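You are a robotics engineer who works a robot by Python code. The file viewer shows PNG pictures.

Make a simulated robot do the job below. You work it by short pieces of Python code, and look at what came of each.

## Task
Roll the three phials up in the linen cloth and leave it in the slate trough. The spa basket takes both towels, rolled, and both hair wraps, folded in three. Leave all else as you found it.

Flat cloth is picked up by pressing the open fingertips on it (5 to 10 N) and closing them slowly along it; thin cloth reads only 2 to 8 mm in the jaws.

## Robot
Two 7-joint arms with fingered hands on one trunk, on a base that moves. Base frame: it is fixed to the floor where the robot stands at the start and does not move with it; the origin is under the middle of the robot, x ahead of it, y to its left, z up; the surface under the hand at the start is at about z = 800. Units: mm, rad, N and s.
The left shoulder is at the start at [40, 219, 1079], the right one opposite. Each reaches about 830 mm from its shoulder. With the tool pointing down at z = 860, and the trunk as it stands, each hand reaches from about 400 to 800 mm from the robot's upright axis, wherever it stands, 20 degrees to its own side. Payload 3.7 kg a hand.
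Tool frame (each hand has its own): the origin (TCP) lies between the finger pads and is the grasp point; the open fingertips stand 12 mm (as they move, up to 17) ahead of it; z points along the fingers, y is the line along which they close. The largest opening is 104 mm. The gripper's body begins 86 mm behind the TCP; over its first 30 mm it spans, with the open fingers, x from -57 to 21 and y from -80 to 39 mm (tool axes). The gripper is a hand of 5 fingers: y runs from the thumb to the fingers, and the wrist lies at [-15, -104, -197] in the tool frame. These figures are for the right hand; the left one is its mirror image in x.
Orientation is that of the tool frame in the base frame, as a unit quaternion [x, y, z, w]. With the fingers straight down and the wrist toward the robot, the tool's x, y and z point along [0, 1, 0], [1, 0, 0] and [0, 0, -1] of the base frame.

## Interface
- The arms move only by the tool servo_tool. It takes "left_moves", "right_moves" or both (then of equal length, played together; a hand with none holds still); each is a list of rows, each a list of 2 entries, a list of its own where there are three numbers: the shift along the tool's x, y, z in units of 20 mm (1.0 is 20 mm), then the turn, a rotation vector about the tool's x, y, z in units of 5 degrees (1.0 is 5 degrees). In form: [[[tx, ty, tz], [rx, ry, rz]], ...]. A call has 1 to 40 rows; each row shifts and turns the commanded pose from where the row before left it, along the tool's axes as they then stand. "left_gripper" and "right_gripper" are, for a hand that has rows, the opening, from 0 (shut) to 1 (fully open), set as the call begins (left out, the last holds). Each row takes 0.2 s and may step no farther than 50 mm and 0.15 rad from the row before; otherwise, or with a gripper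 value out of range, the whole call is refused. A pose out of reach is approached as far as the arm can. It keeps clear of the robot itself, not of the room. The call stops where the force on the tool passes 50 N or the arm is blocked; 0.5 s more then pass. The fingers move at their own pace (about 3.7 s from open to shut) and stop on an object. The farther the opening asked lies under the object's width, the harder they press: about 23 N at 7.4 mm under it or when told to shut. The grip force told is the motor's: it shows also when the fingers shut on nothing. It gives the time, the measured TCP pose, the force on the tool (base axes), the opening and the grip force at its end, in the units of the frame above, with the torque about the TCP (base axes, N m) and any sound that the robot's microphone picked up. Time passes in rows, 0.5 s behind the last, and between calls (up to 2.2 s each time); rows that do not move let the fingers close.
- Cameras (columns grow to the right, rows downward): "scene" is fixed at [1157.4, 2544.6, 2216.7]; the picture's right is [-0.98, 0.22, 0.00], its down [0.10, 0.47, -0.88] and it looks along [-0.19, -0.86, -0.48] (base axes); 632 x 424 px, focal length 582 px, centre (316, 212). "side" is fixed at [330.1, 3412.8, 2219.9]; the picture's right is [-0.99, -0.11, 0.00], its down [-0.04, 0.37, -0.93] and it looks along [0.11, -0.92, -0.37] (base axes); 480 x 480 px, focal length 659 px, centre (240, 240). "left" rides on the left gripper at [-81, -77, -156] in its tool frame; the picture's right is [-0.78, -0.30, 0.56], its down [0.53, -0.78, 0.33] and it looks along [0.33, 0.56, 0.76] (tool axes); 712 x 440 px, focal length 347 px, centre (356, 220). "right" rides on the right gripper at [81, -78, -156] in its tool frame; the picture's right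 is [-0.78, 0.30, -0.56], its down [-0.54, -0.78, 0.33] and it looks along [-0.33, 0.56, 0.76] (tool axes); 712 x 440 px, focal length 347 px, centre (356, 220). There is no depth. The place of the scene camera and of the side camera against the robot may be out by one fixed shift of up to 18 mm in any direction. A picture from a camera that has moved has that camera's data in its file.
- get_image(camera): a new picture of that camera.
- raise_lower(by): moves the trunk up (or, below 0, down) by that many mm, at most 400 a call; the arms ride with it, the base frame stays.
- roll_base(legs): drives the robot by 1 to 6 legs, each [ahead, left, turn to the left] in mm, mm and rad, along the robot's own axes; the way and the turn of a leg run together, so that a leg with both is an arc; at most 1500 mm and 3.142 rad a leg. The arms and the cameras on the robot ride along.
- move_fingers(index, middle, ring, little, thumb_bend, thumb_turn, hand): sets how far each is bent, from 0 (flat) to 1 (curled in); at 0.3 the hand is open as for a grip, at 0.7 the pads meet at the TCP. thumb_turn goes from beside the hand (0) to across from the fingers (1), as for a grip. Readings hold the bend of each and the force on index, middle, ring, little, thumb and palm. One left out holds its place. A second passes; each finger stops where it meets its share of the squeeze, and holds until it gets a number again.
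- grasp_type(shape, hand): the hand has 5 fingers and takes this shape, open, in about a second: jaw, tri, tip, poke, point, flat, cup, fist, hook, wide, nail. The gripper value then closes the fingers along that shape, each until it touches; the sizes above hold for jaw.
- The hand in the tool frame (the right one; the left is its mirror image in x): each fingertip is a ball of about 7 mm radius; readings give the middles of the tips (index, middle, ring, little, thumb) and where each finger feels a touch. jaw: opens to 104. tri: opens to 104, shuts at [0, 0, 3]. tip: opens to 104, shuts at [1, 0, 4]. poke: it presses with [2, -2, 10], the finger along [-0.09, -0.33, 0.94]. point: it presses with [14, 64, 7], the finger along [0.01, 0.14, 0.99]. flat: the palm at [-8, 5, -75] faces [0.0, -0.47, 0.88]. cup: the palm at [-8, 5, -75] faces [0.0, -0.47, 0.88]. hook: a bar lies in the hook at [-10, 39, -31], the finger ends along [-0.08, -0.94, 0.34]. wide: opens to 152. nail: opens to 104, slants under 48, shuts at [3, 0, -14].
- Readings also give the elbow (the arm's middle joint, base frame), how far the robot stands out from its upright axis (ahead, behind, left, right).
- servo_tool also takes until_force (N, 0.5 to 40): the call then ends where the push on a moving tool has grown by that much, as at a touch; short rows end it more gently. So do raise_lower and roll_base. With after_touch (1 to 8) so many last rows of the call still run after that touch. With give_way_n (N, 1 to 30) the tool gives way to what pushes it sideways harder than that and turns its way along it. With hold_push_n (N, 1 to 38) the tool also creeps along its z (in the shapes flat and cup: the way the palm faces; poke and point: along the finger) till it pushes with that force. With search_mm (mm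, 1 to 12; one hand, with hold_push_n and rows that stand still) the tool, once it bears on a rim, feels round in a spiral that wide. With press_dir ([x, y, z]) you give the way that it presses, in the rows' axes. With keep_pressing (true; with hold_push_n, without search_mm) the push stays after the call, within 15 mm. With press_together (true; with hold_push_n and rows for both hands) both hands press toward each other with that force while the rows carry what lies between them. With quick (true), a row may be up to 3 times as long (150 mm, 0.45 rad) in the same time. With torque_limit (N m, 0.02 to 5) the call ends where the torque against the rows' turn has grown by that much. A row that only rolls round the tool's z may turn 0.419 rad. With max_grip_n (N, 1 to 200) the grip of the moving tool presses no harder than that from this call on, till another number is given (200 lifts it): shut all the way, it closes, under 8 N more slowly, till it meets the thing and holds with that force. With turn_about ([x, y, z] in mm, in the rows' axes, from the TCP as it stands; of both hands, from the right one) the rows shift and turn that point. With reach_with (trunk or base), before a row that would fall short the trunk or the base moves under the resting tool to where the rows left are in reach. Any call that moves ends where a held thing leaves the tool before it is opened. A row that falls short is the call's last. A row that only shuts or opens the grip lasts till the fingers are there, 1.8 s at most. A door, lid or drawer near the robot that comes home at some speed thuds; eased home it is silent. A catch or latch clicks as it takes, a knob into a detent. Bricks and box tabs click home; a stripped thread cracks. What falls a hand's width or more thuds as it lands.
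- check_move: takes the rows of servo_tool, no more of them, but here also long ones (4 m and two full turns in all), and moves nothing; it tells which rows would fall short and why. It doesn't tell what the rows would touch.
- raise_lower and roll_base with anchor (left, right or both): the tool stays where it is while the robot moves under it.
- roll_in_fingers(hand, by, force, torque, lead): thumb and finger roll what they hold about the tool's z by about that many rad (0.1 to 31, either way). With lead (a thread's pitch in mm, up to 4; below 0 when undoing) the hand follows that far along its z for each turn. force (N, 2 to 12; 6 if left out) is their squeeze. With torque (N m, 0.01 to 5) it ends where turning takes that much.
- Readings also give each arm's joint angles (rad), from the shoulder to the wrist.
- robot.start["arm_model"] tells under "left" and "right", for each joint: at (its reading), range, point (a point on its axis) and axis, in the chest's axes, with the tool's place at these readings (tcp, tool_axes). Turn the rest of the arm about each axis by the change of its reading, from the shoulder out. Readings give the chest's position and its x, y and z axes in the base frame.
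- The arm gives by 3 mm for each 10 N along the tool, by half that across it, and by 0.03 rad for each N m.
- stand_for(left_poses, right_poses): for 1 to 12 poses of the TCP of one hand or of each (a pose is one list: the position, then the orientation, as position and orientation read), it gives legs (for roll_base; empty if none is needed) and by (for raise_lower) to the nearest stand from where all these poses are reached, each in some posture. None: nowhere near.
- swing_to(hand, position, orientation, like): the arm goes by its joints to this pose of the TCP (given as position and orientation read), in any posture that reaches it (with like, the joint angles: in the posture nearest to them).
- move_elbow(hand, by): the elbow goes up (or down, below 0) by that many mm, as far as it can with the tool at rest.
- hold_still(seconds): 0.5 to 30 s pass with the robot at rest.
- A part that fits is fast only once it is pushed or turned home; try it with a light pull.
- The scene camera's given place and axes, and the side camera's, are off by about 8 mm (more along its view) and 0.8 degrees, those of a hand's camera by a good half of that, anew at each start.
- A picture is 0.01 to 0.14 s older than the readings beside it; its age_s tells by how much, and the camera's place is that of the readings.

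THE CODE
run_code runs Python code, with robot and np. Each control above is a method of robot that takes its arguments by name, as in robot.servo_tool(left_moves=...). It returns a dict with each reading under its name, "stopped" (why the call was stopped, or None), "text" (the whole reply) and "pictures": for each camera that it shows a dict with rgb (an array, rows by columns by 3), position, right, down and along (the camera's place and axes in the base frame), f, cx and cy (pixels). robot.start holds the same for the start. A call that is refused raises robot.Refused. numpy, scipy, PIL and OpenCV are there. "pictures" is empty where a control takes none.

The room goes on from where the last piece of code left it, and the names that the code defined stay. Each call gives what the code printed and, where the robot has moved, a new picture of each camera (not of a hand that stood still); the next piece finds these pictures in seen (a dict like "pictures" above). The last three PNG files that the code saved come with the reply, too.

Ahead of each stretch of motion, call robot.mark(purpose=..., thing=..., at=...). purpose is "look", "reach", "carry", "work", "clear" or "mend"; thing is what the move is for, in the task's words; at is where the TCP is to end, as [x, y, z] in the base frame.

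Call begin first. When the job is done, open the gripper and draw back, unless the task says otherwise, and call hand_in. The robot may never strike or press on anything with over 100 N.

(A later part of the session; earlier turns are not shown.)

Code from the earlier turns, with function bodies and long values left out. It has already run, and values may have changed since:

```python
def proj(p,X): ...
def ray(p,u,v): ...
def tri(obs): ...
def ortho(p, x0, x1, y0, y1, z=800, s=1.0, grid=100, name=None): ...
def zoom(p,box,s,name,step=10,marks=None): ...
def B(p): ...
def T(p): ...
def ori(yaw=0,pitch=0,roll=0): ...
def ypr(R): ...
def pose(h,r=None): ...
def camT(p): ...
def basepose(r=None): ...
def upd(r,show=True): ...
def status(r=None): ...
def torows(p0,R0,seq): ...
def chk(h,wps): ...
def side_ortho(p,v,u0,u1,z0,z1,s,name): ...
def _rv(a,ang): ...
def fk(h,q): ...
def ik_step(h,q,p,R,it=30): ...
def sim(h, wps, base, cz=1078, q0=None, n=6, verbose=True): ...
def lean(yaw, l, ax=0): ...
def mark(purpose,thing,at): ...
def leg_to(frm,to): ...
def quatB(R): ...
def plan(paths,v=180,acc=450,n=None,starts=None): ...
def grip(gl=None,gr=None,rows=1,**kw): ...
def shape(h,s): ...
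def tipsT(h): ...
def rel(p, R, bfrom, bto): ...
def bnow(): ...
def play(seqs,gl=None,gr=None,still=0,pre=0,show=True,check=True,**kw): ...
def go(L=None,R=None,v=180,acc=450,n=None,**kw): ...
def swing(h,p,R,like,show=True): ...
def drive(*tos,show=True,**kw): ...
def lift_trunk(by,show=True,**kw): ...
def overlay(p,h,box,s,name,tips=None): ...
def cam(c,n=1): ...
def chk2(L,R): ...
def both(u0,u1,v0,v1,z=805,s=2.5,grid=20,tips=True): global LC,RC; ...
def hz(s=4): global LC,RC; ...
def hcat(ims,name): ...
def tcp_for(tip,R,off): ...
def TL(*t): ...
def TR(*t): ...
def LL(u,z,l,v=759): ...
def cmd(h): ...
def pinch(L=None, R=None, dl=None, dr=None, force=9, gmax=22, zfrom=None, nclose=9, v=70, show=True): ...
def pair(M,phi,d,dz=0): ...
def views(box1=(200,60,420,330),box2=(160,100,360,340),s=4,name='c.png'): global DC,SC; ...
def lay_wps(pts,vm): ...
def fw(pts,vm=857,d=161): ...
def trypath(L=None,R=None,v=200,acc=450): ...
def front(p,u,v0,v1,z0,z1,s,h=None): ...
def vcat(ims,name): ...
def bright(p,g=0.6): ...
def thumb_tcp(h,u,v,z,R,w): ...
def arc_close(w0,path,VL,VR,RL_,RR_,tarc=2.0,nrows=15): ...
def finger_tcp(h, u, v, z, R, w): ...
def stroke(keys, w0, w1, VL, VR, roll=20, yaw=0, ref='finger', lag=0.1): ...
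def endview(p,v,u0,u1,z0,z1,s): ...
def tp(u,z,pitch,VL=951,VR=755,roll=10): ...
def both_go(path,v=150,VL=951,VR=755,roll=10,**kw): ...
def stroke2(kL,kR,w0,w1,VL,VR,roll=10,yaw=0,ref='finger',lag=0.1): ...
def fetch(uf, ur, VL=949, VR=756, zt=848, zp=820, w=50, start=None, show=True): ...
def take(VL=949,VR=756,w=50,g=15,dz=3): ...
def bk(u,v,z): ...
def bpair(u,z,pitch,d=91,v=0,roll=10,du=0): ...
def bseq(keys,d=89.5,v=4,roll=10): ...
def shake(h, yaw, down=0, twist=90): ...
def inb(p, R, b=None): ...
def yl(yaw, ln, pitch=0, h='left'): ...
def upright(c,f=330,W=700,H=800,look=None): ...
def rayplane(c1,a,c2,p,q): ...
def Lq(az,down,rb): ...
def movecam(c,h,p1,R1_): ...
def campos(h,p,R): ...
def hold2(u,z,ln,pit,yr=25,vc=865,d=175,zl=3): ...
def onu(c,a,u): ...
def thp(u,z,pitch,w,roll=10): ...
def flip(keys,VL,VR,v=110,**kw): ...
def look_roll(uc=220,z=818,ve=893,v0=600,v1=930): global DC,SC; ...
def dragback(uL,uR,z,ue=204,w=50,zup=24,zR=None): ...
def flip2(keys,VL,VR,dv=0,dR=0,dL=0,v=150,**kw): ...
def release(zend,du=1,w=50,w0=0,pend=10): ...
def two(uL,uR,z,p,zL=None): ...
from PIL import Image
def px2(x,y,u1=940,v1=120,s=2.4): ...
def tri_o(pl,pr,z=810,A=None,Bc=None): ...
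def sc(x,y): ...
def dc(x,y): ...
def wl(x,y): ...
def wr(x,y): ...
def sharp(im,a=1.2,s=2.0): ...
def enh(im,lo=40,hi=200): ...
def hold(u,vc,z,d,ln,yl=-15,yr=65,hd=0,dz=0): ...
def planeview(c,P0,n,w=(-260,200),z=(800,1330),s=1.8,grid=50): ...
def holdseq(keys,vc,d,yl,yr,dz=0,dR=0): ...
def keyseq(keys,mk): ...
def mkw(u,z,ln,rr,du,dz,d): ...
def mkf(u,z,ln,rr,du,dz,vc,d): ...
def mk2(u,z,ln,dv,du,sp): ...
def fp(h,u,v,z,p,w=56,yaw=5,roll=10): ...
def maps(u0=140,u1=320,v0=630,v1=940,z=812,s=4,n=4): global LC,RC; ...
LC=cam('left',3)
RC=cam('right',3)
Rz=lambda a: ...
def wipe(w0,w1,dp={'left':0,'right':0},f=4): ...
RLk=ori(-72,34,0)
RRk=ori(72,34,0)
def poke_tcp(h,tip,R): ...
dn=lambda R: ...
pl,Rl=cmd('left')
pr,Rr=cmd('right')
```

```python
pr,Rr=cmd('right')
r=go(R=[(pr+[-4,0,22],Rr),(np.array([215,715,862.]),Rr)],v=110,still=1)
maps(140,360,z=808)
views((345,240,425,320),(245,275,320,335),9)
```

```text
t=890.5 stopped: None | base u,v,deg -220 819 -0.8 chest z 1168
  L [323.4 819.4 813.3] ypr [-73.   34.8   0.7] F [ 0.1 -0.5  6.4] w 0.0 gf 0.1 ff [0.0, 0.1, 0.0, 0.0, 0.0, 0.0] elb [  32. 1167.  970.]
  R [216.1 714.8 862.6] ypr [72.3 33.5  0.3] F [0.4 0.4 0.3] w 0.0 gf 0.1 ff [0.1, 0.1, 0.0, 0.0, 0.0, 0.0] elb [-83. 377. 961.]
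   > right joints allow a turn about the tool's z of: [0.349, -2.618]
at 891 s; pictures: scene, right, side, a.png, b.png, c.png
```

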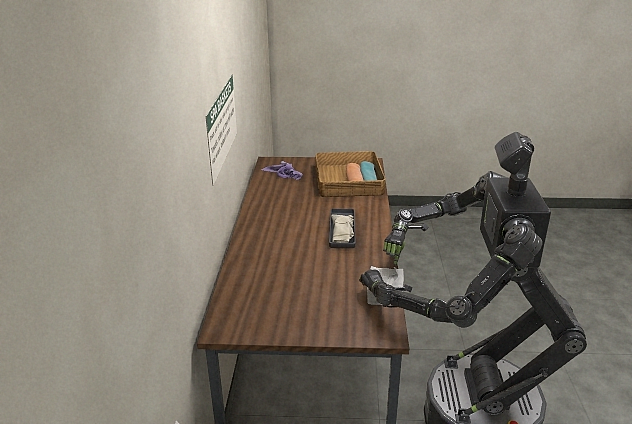

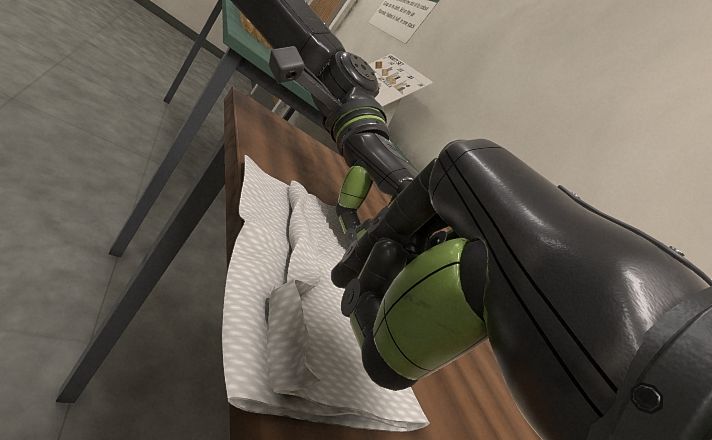

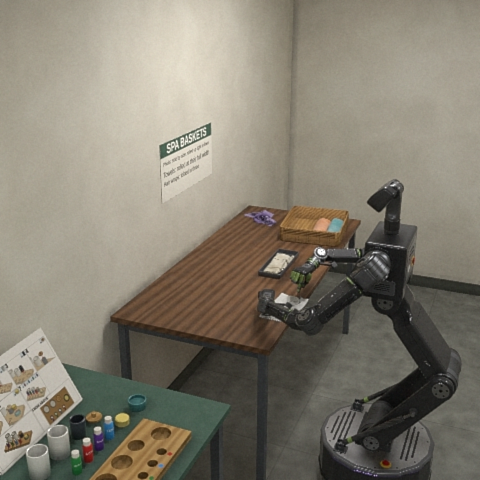

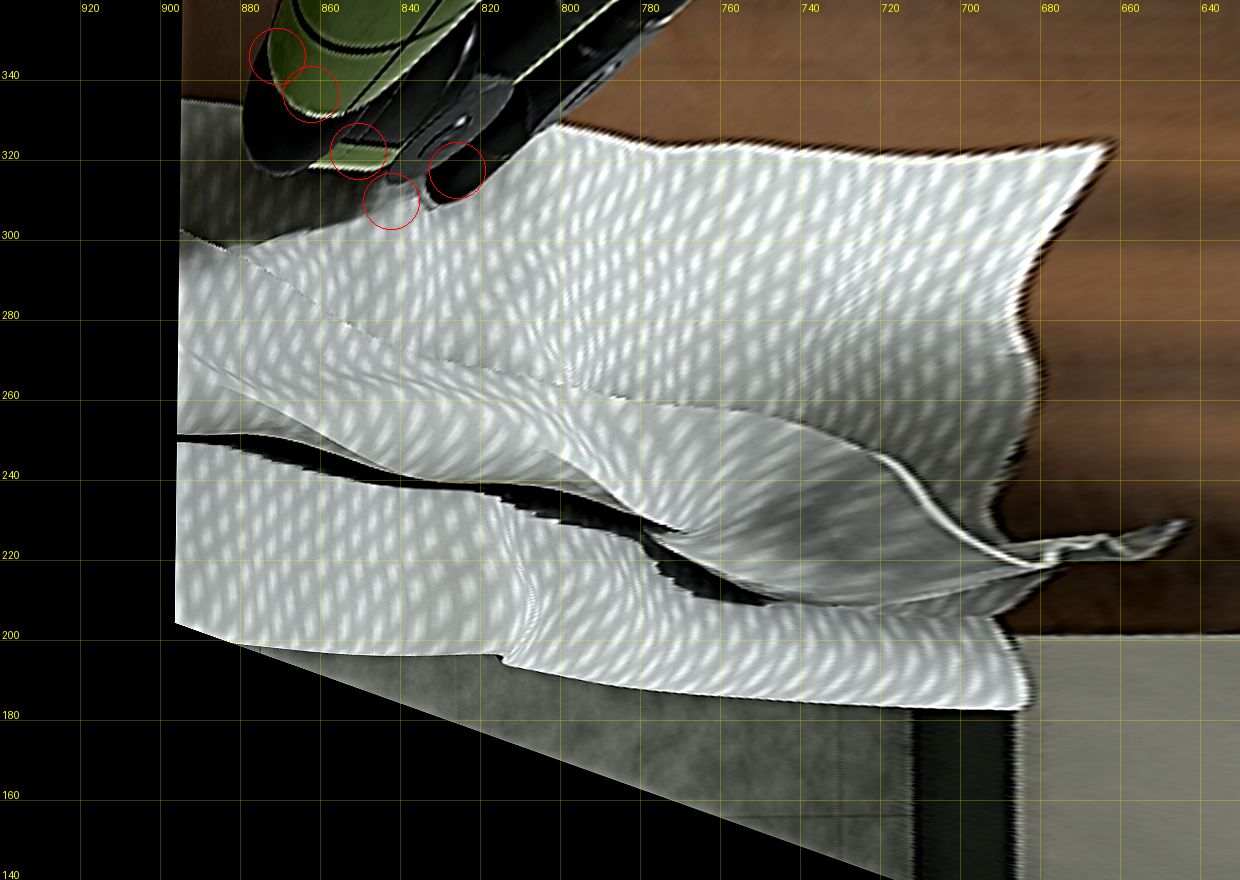

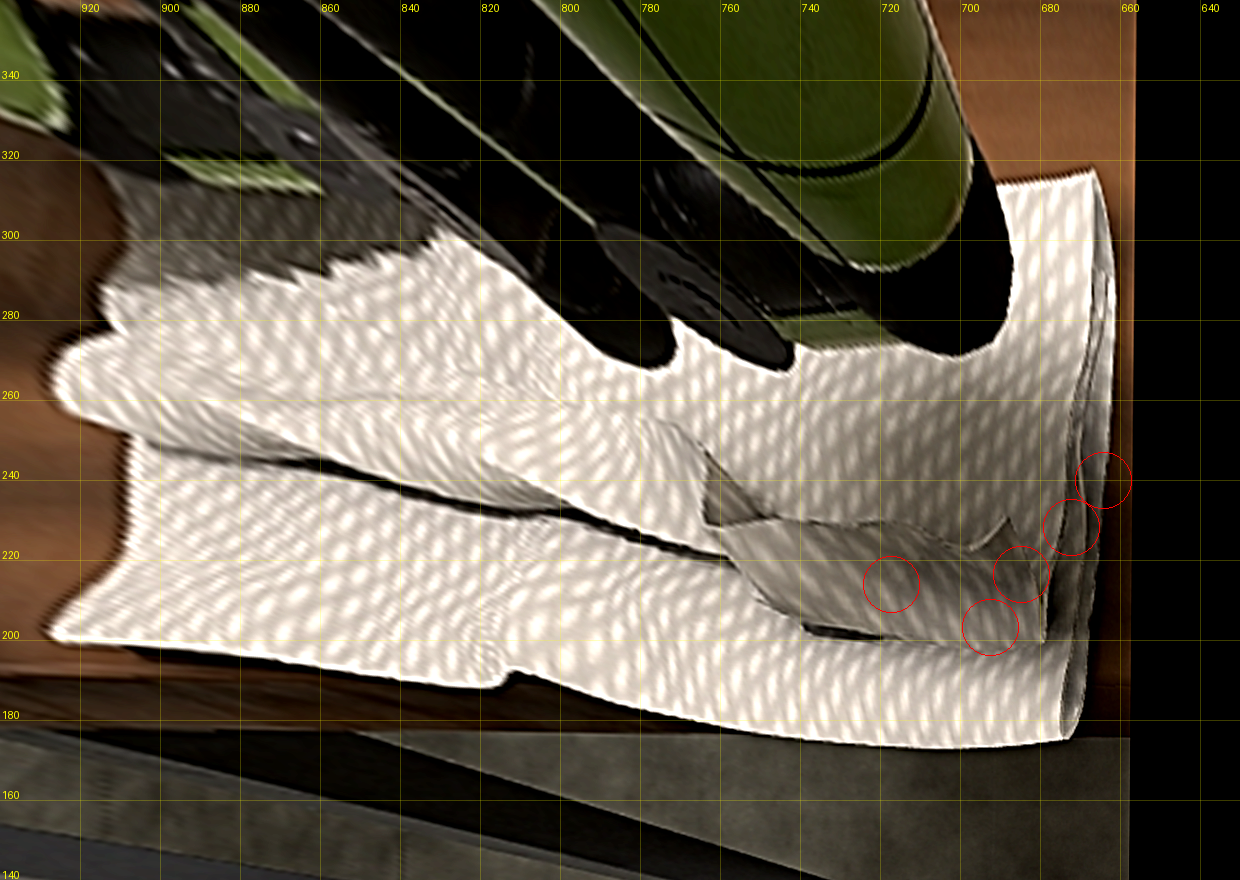

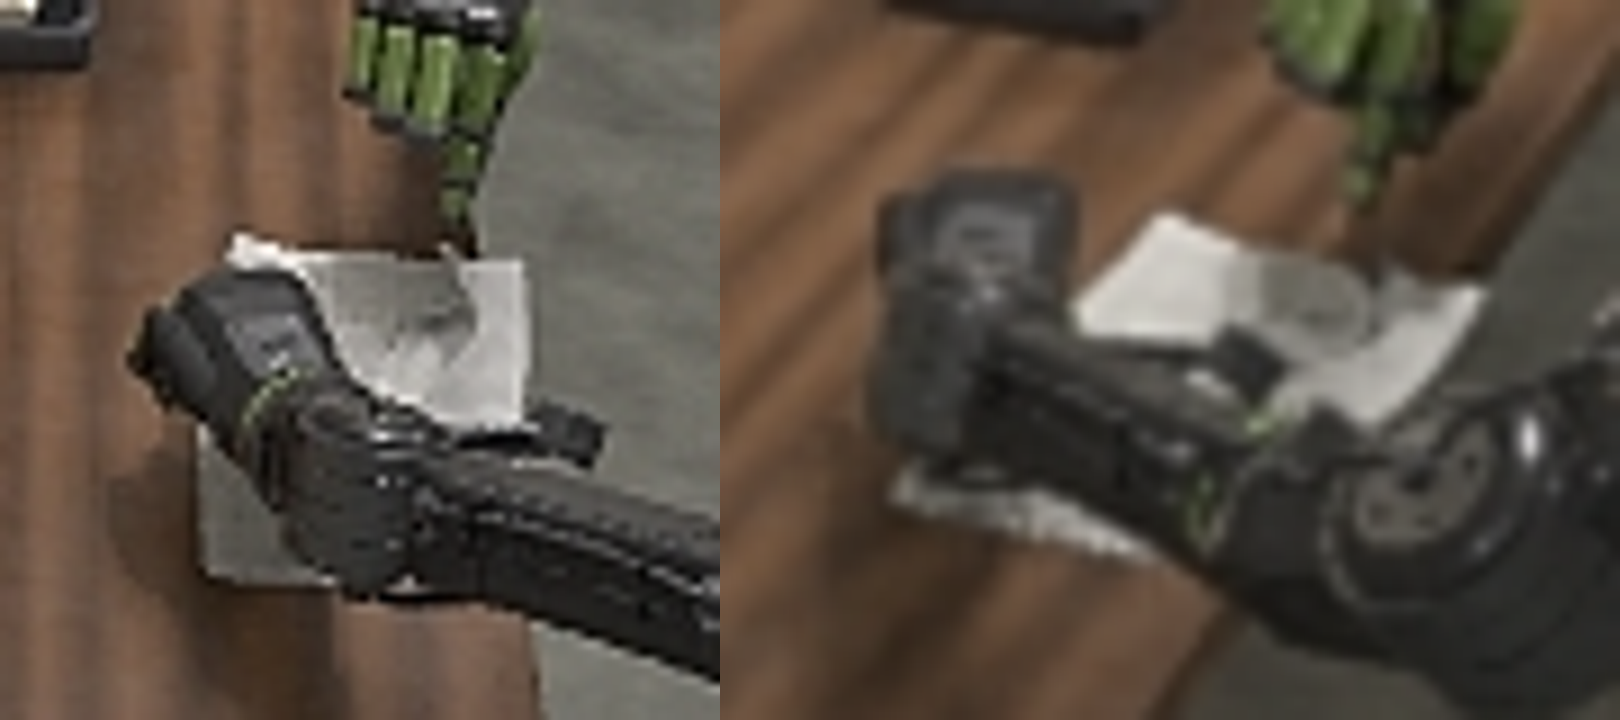

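```python
mark('mend','white hair wrap',(236,880,816))
pl,Rl=cmd('left'); pr,Rr=cmd('right')
r=go(L=[(pl+[0,6,20],Rl),(np.array([326,880,838.]),Rl),(np.array([326,899,815.]),Rl)],R=[(np.array([232,708,858.]),Rr),(np.array([242,704,838.]),Rr),(np.array([242,704,817.]),Rr)],v=120,show=False)
r=play({'left':[]},still=5,hold_push_n=4,press_dir=dn(RLk),keep_pressing=True)
print(tipsT('left')[0],tipsT('right')[0])
maps(140,360,z=808)
hcat([Image.fromarray(LC['rgb']),Image.fromarray(RC['rgb'])],'c.png')
```

```text
t=893.4 stopped: None | base u,v,deg -220 819 -0.8 chest z 1168
  L [326.  899.7 813. ] ypr [-73.   34.8   0.7] F [ 0.5 -1.2  3.1] w 0.0 gf 0.1 ff [0.0, 0.0, 0.0, 0.0, 0.1, 0.1] elb [  12. 1203.  977.]
  R [242.  704.7 816.8] ypr [72.3 33.5  0.3] F [1.  0.7 0.6] w 0.0 gf 0.1 ff [0.1, 0.0, 0.0, 0.0, 0.0, 0.0] elb [-74. 402. 943.]
   > left joints allow a turn about the tool's z of: [1.92, -0.524]
[325.3 896.1 811.5] [239.9 707.  814.2]
at 893 s; pictures: scene, right, left, side, a.png, b.png, c.png
```

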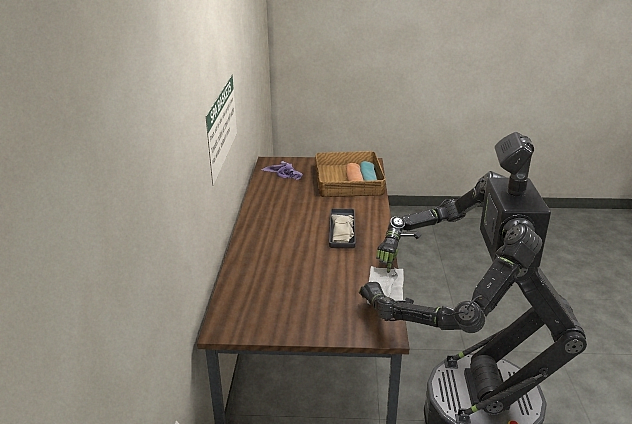

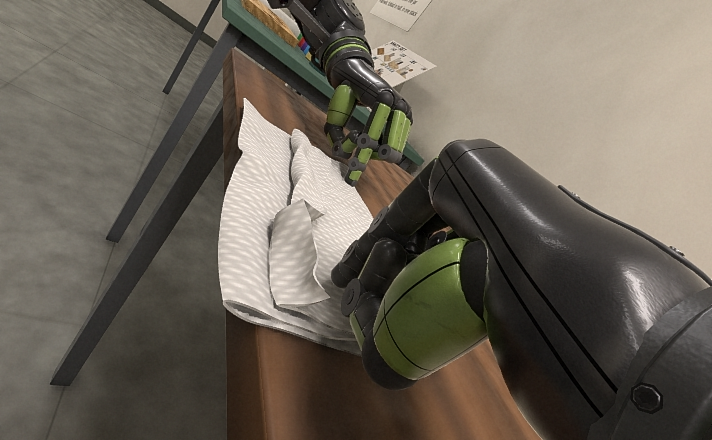

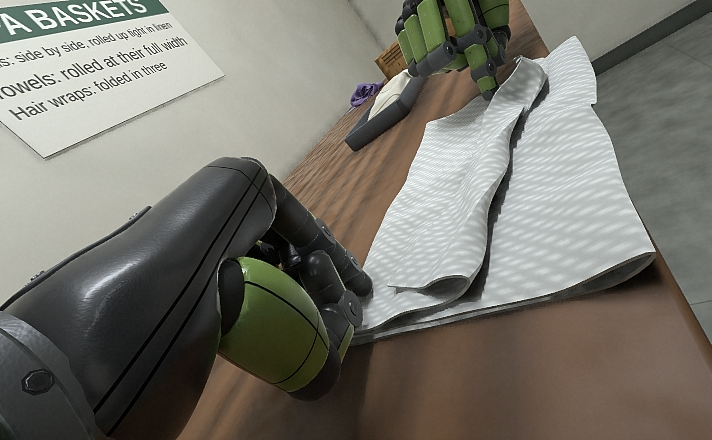

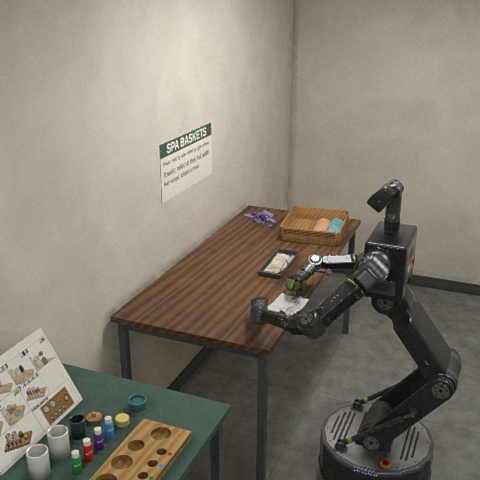

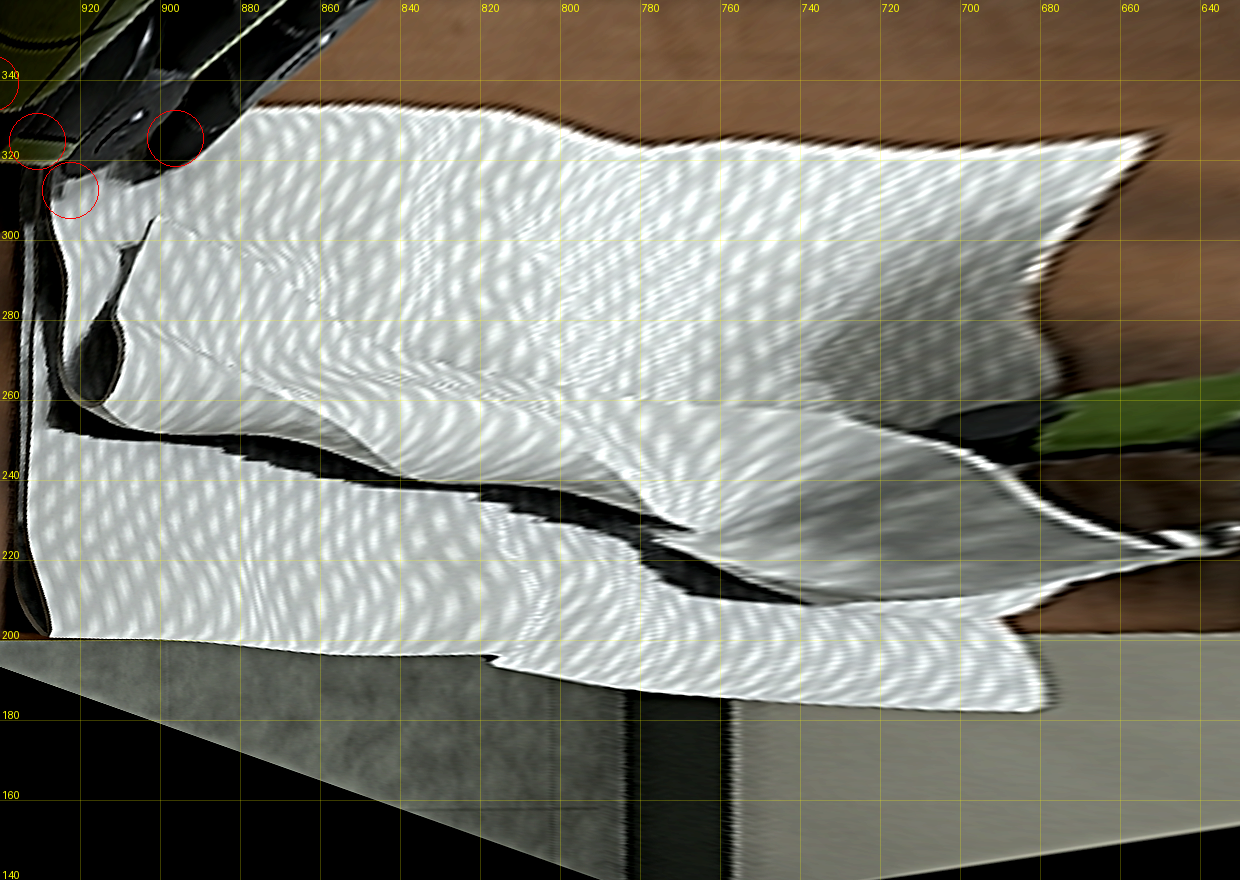

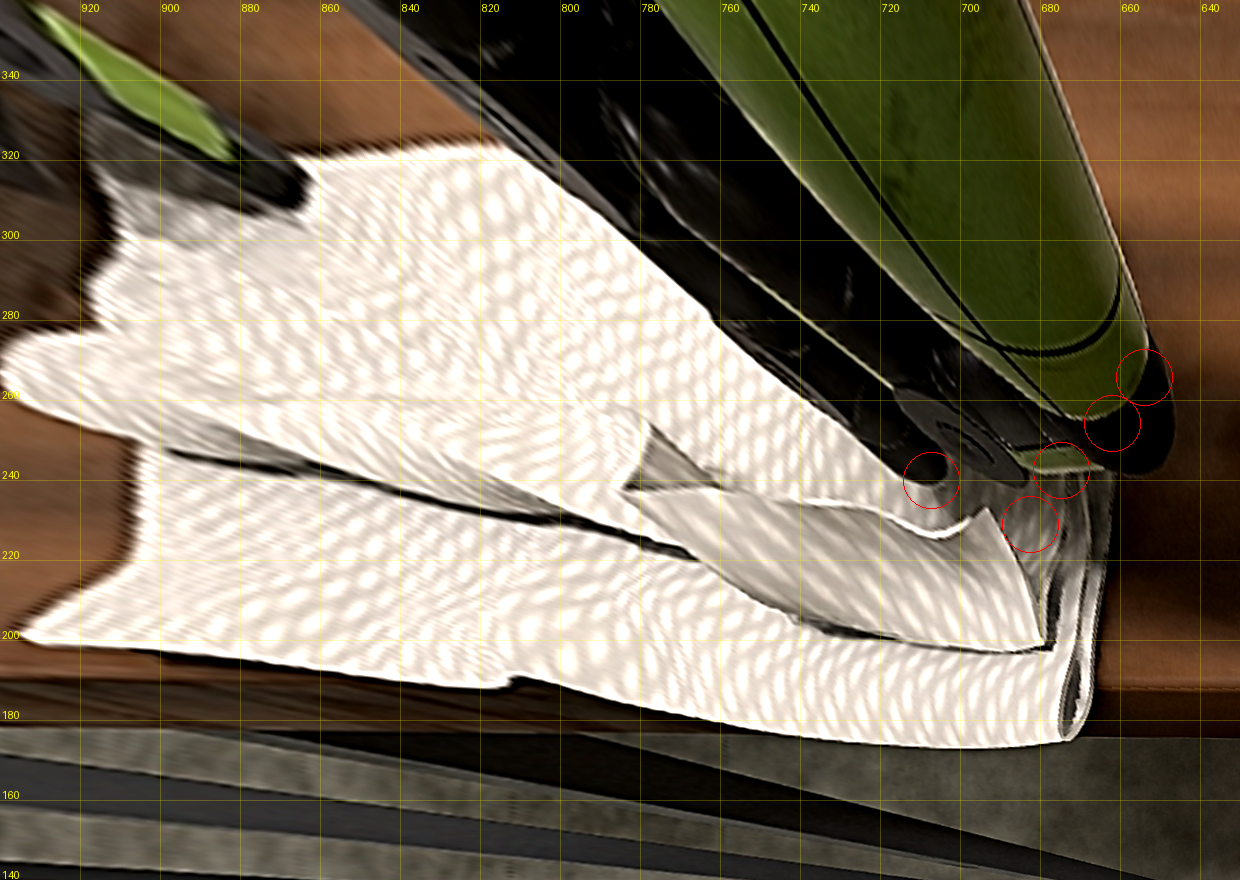

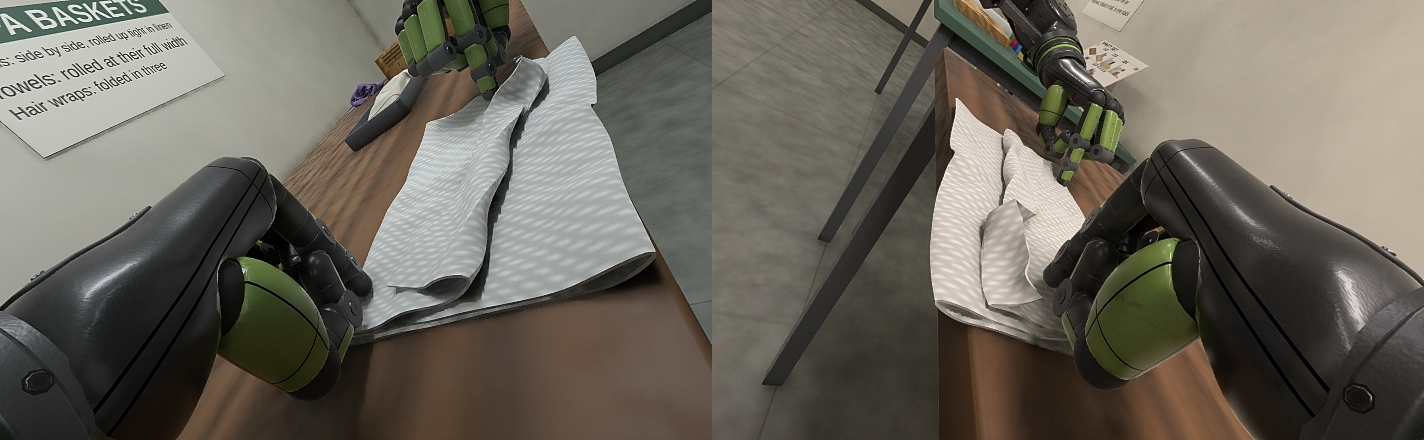

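```python
status()
```

```text
t=893.4 stopped: None | base u,v,deg -220 819 -0.8 chest z 1168
  L [326.  899.7 813. ] ypr [-73.   34.8   0.7] F [ 0.5 -1.2  3.1] w 0.0 gf 0.1 ff [0.0, 0.0, 0.0, 0.0, 0.1, 0.1] elb [  12. 1203.  977.]
  R [242.  704.7 816.8] ypr [72.3 33.5  0.3] F [1.  0.7 0.6] w 0.0 gf 0.1 ff [0.1, 0.0, 0.0, 0.0, 0.0, 0.0] elb [-74. 402. 943.]
   > left joints allow a turn about the tool's z of: [1.92, -0.524]
at 893 s; pictures: none, as the robot has not moved
```

```python
maps(u0=140,u1=380,v0=620,v1=960,z=812,s=3)
views()
```

```text
at 893 s; pictures: a.png, b.png, c.png
```

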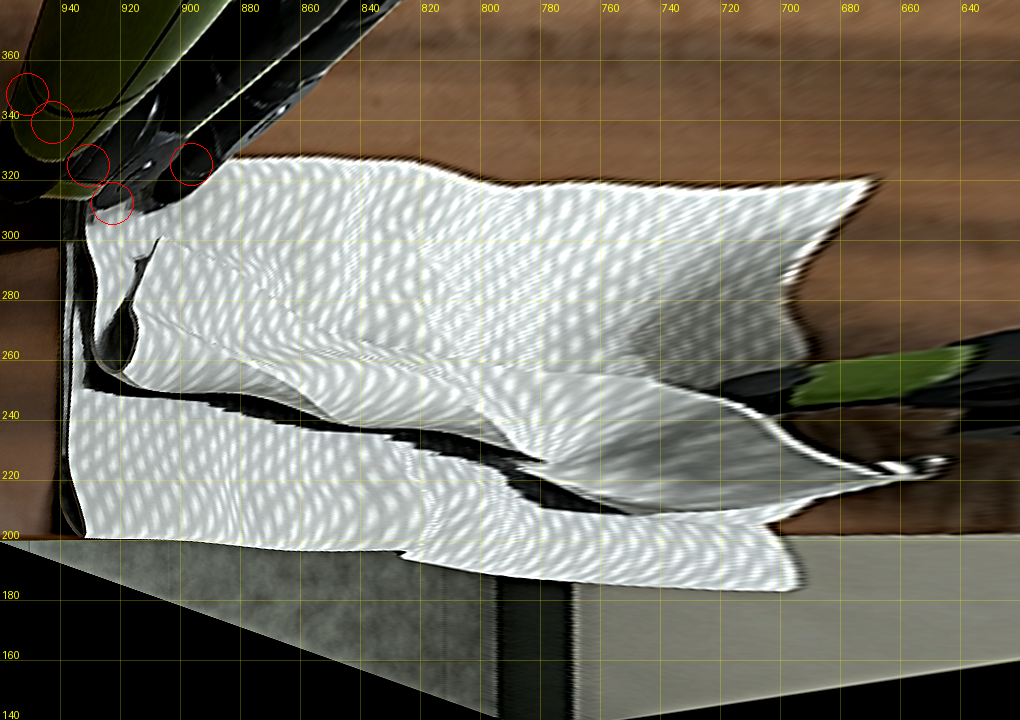

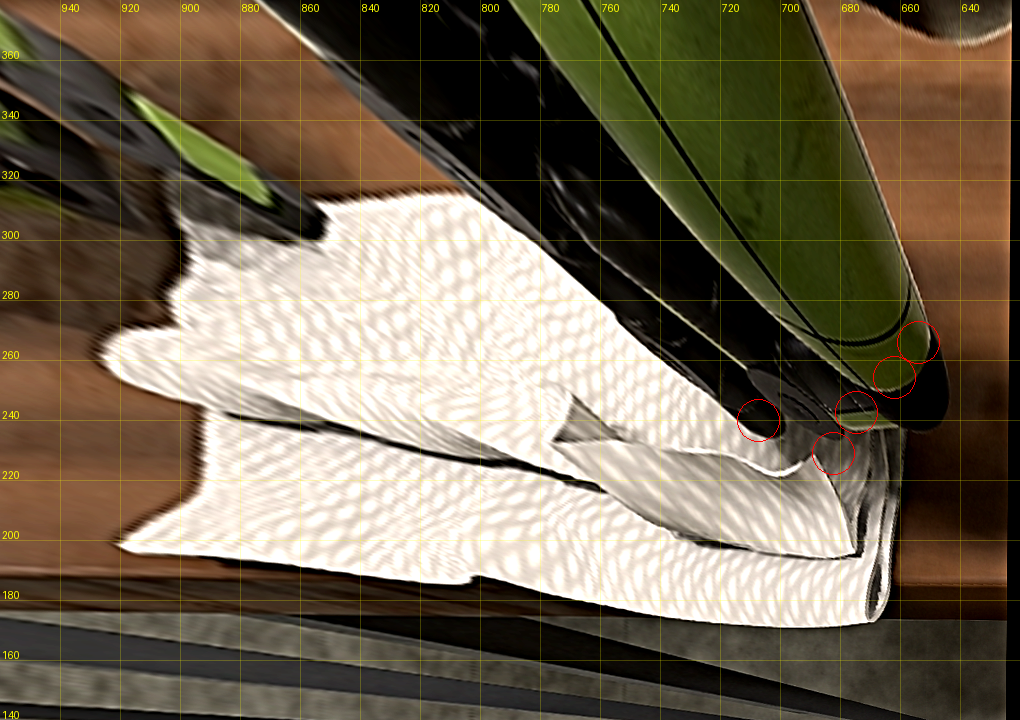

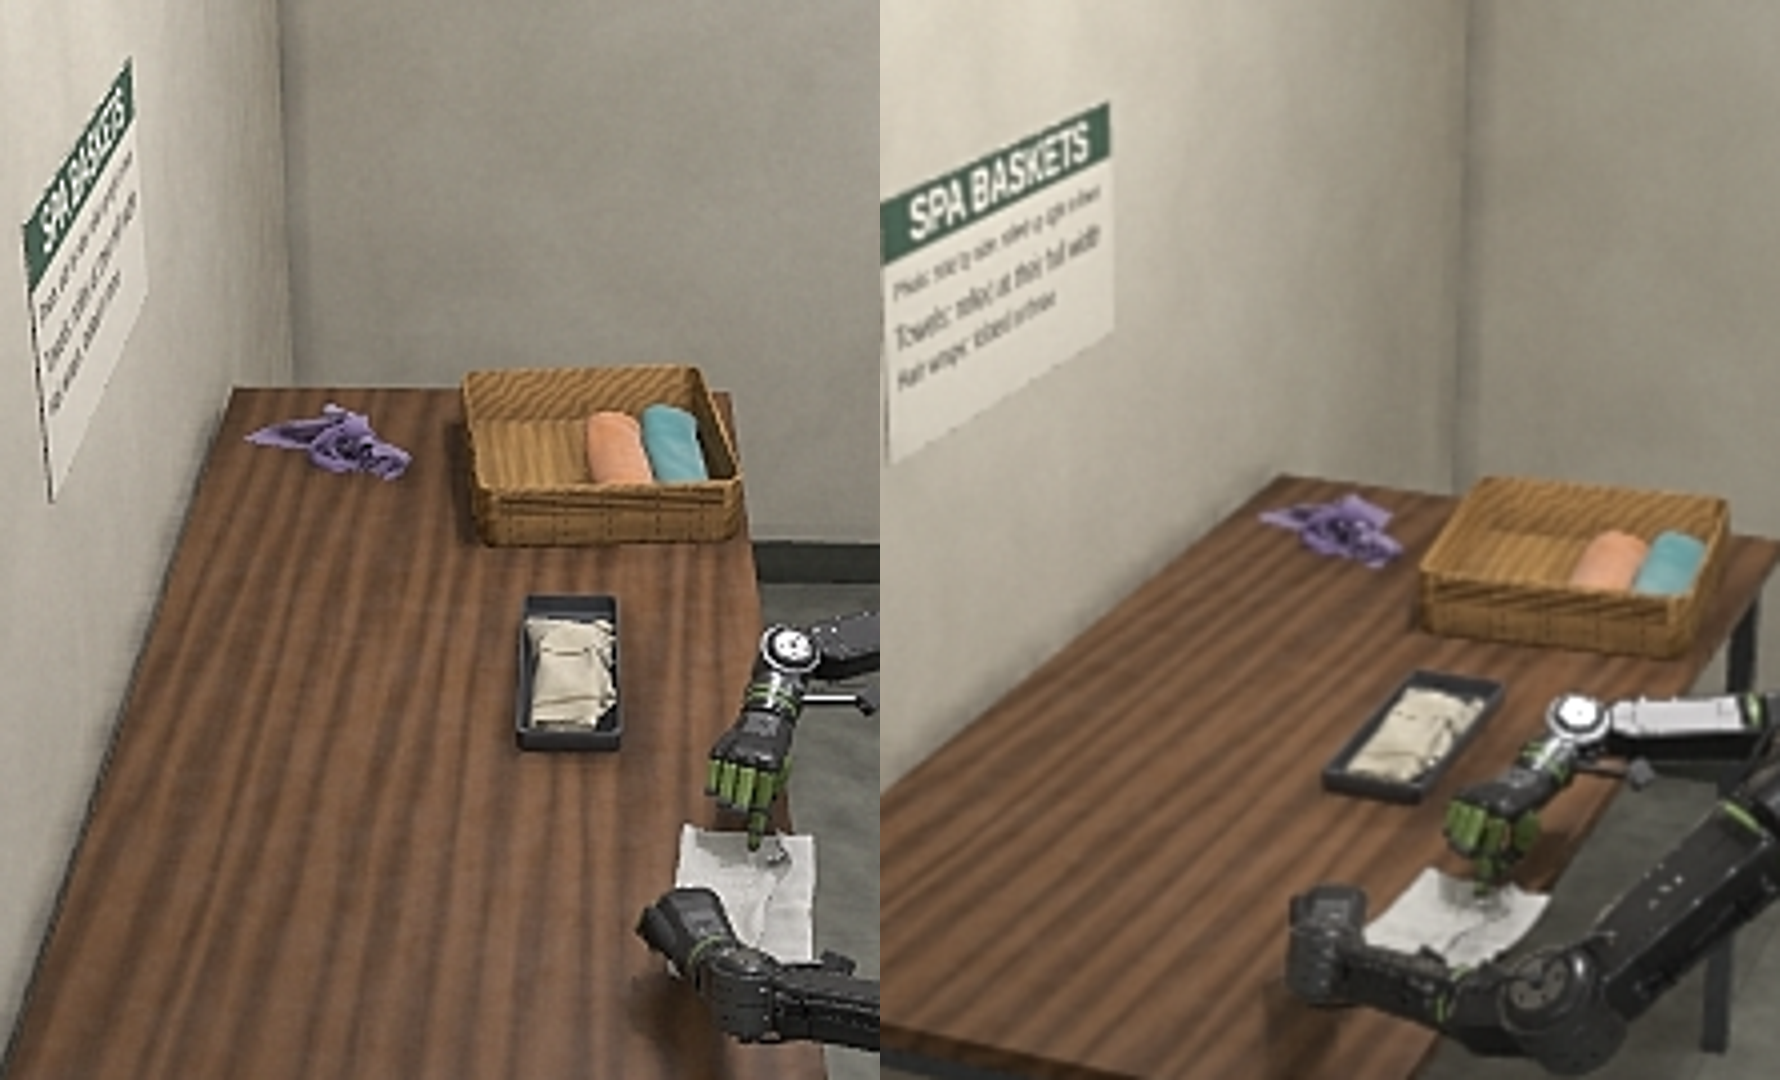

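```python
mark('mend','white hair wrap',(222,790,816))
P=lambda u,v,z=813.5: (poke_tcp('right',(u,v,z),RRk),RRk)
r=go(R=[P(215,710),P(198,720),P(200,745),P(212,775),P(220,800)],v=60)
maps(u0=140,u1=380,v0=620,v1=960,z=812,s=3)
```

```text
t=896.2 stopped: None | base u,v,deg -220 819 -0.8 chest z 1168
  L [326.1 899.2 813.2] ypr [-73.   34.9   0.7] F [ 0.5 -1.5  4. ] w 0.0 gf 0.0 ff [0.0, 0.0, 0.1, 0.0, 0.0, 0.1] elb [  13. 1202.  977.]
  R [220.4 796.  822.6] ypr [72.3 33.4  0.3] F [0.6 0.5 0.6] w 0.0 gf 0.0 ff [0.0, 0.0, 0.1, 0.1, 0.0, 0.0] elb [-60. 428. 929.]
   > right joints allow a turn about the tool's z of: [1.745, -2.793]
at 896 s; pictures: scene, right, side, a.png, b.png
```

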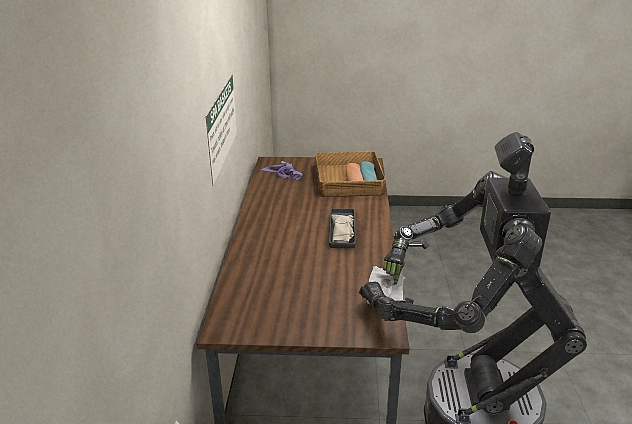

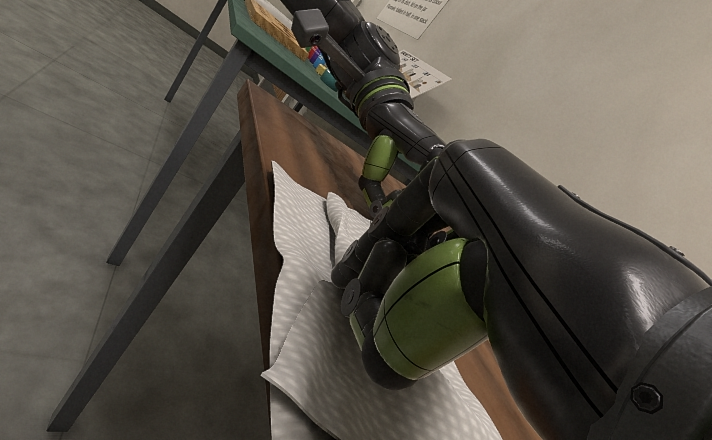

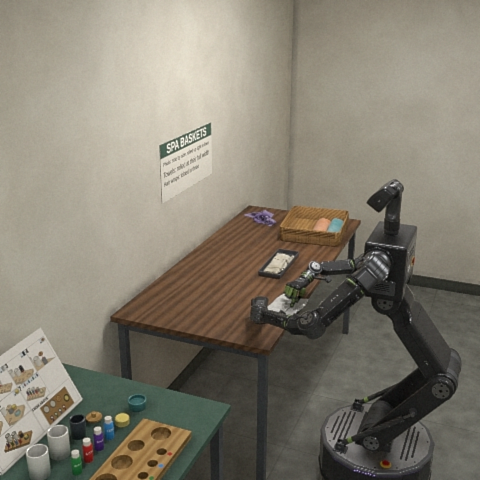

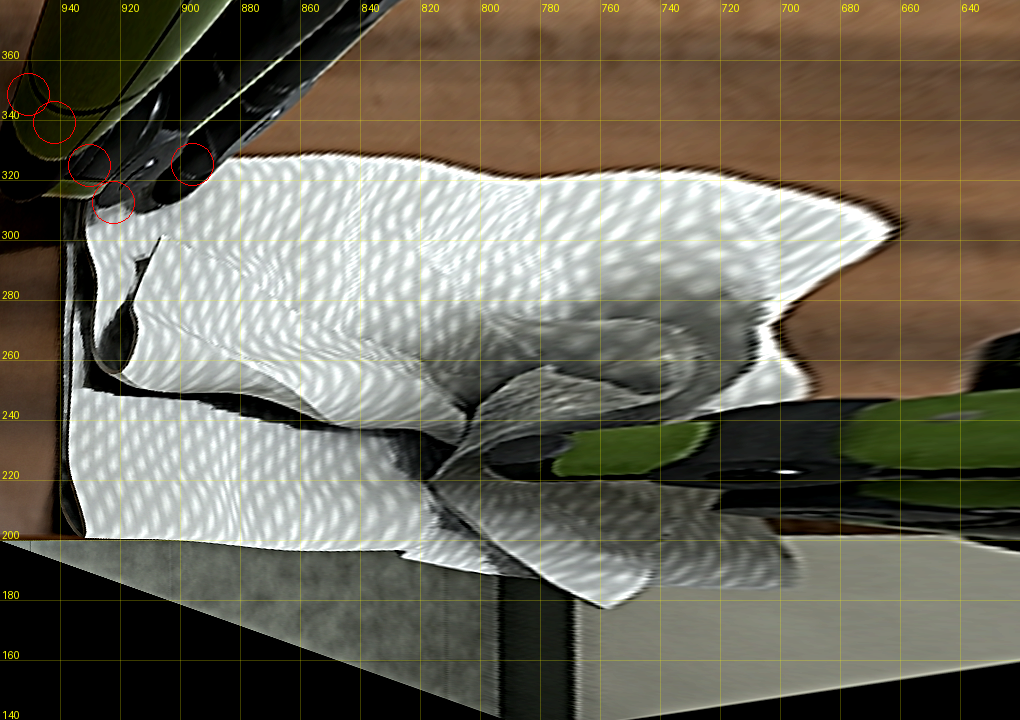

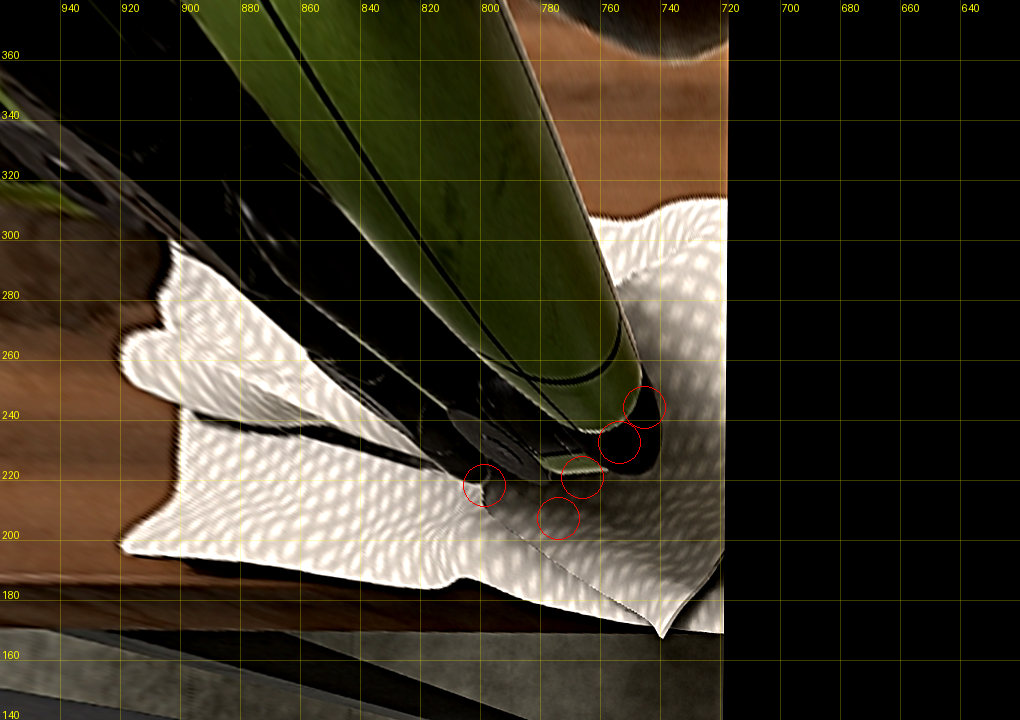

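```python
Image.fromarray(LC['rgb'].astype(np.uint8)).save('c.png')
print(tipsT('right'))
for q in [(220,800,812),(178,758,812),(300,905,812),(305,660,812)]: print(proj(LC,np.array(q,float)))
```

```text
[[218.3 798.3 820. ]
 [220.7 766.  859.8]
 [232.4 753.3 864.3]
 [244.  745.3 869.8]
 [207.3 773.7 855.2]]
[537.3 114.3]
[602.3  49.6]
[389.9 283.6]
[440.6 112. ]
at 896 s; pictures: c.png
```

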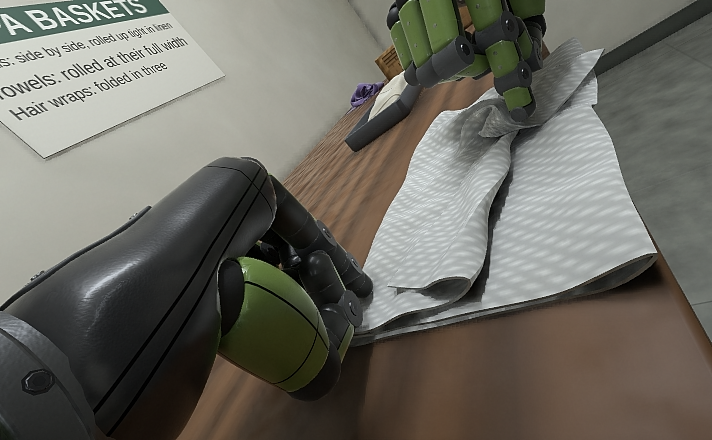

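```python
enh(sharp(zoom(LC,(390,20,680,330),4,None,step=0),0.8),20,225).save('c.png')
enh(sharp(zoom(RC,(240,150,500,440),4,None,step=0),0.8),20,225).save('b.png')
```

```text
at 896 s; pictures: c.png, b.png
```

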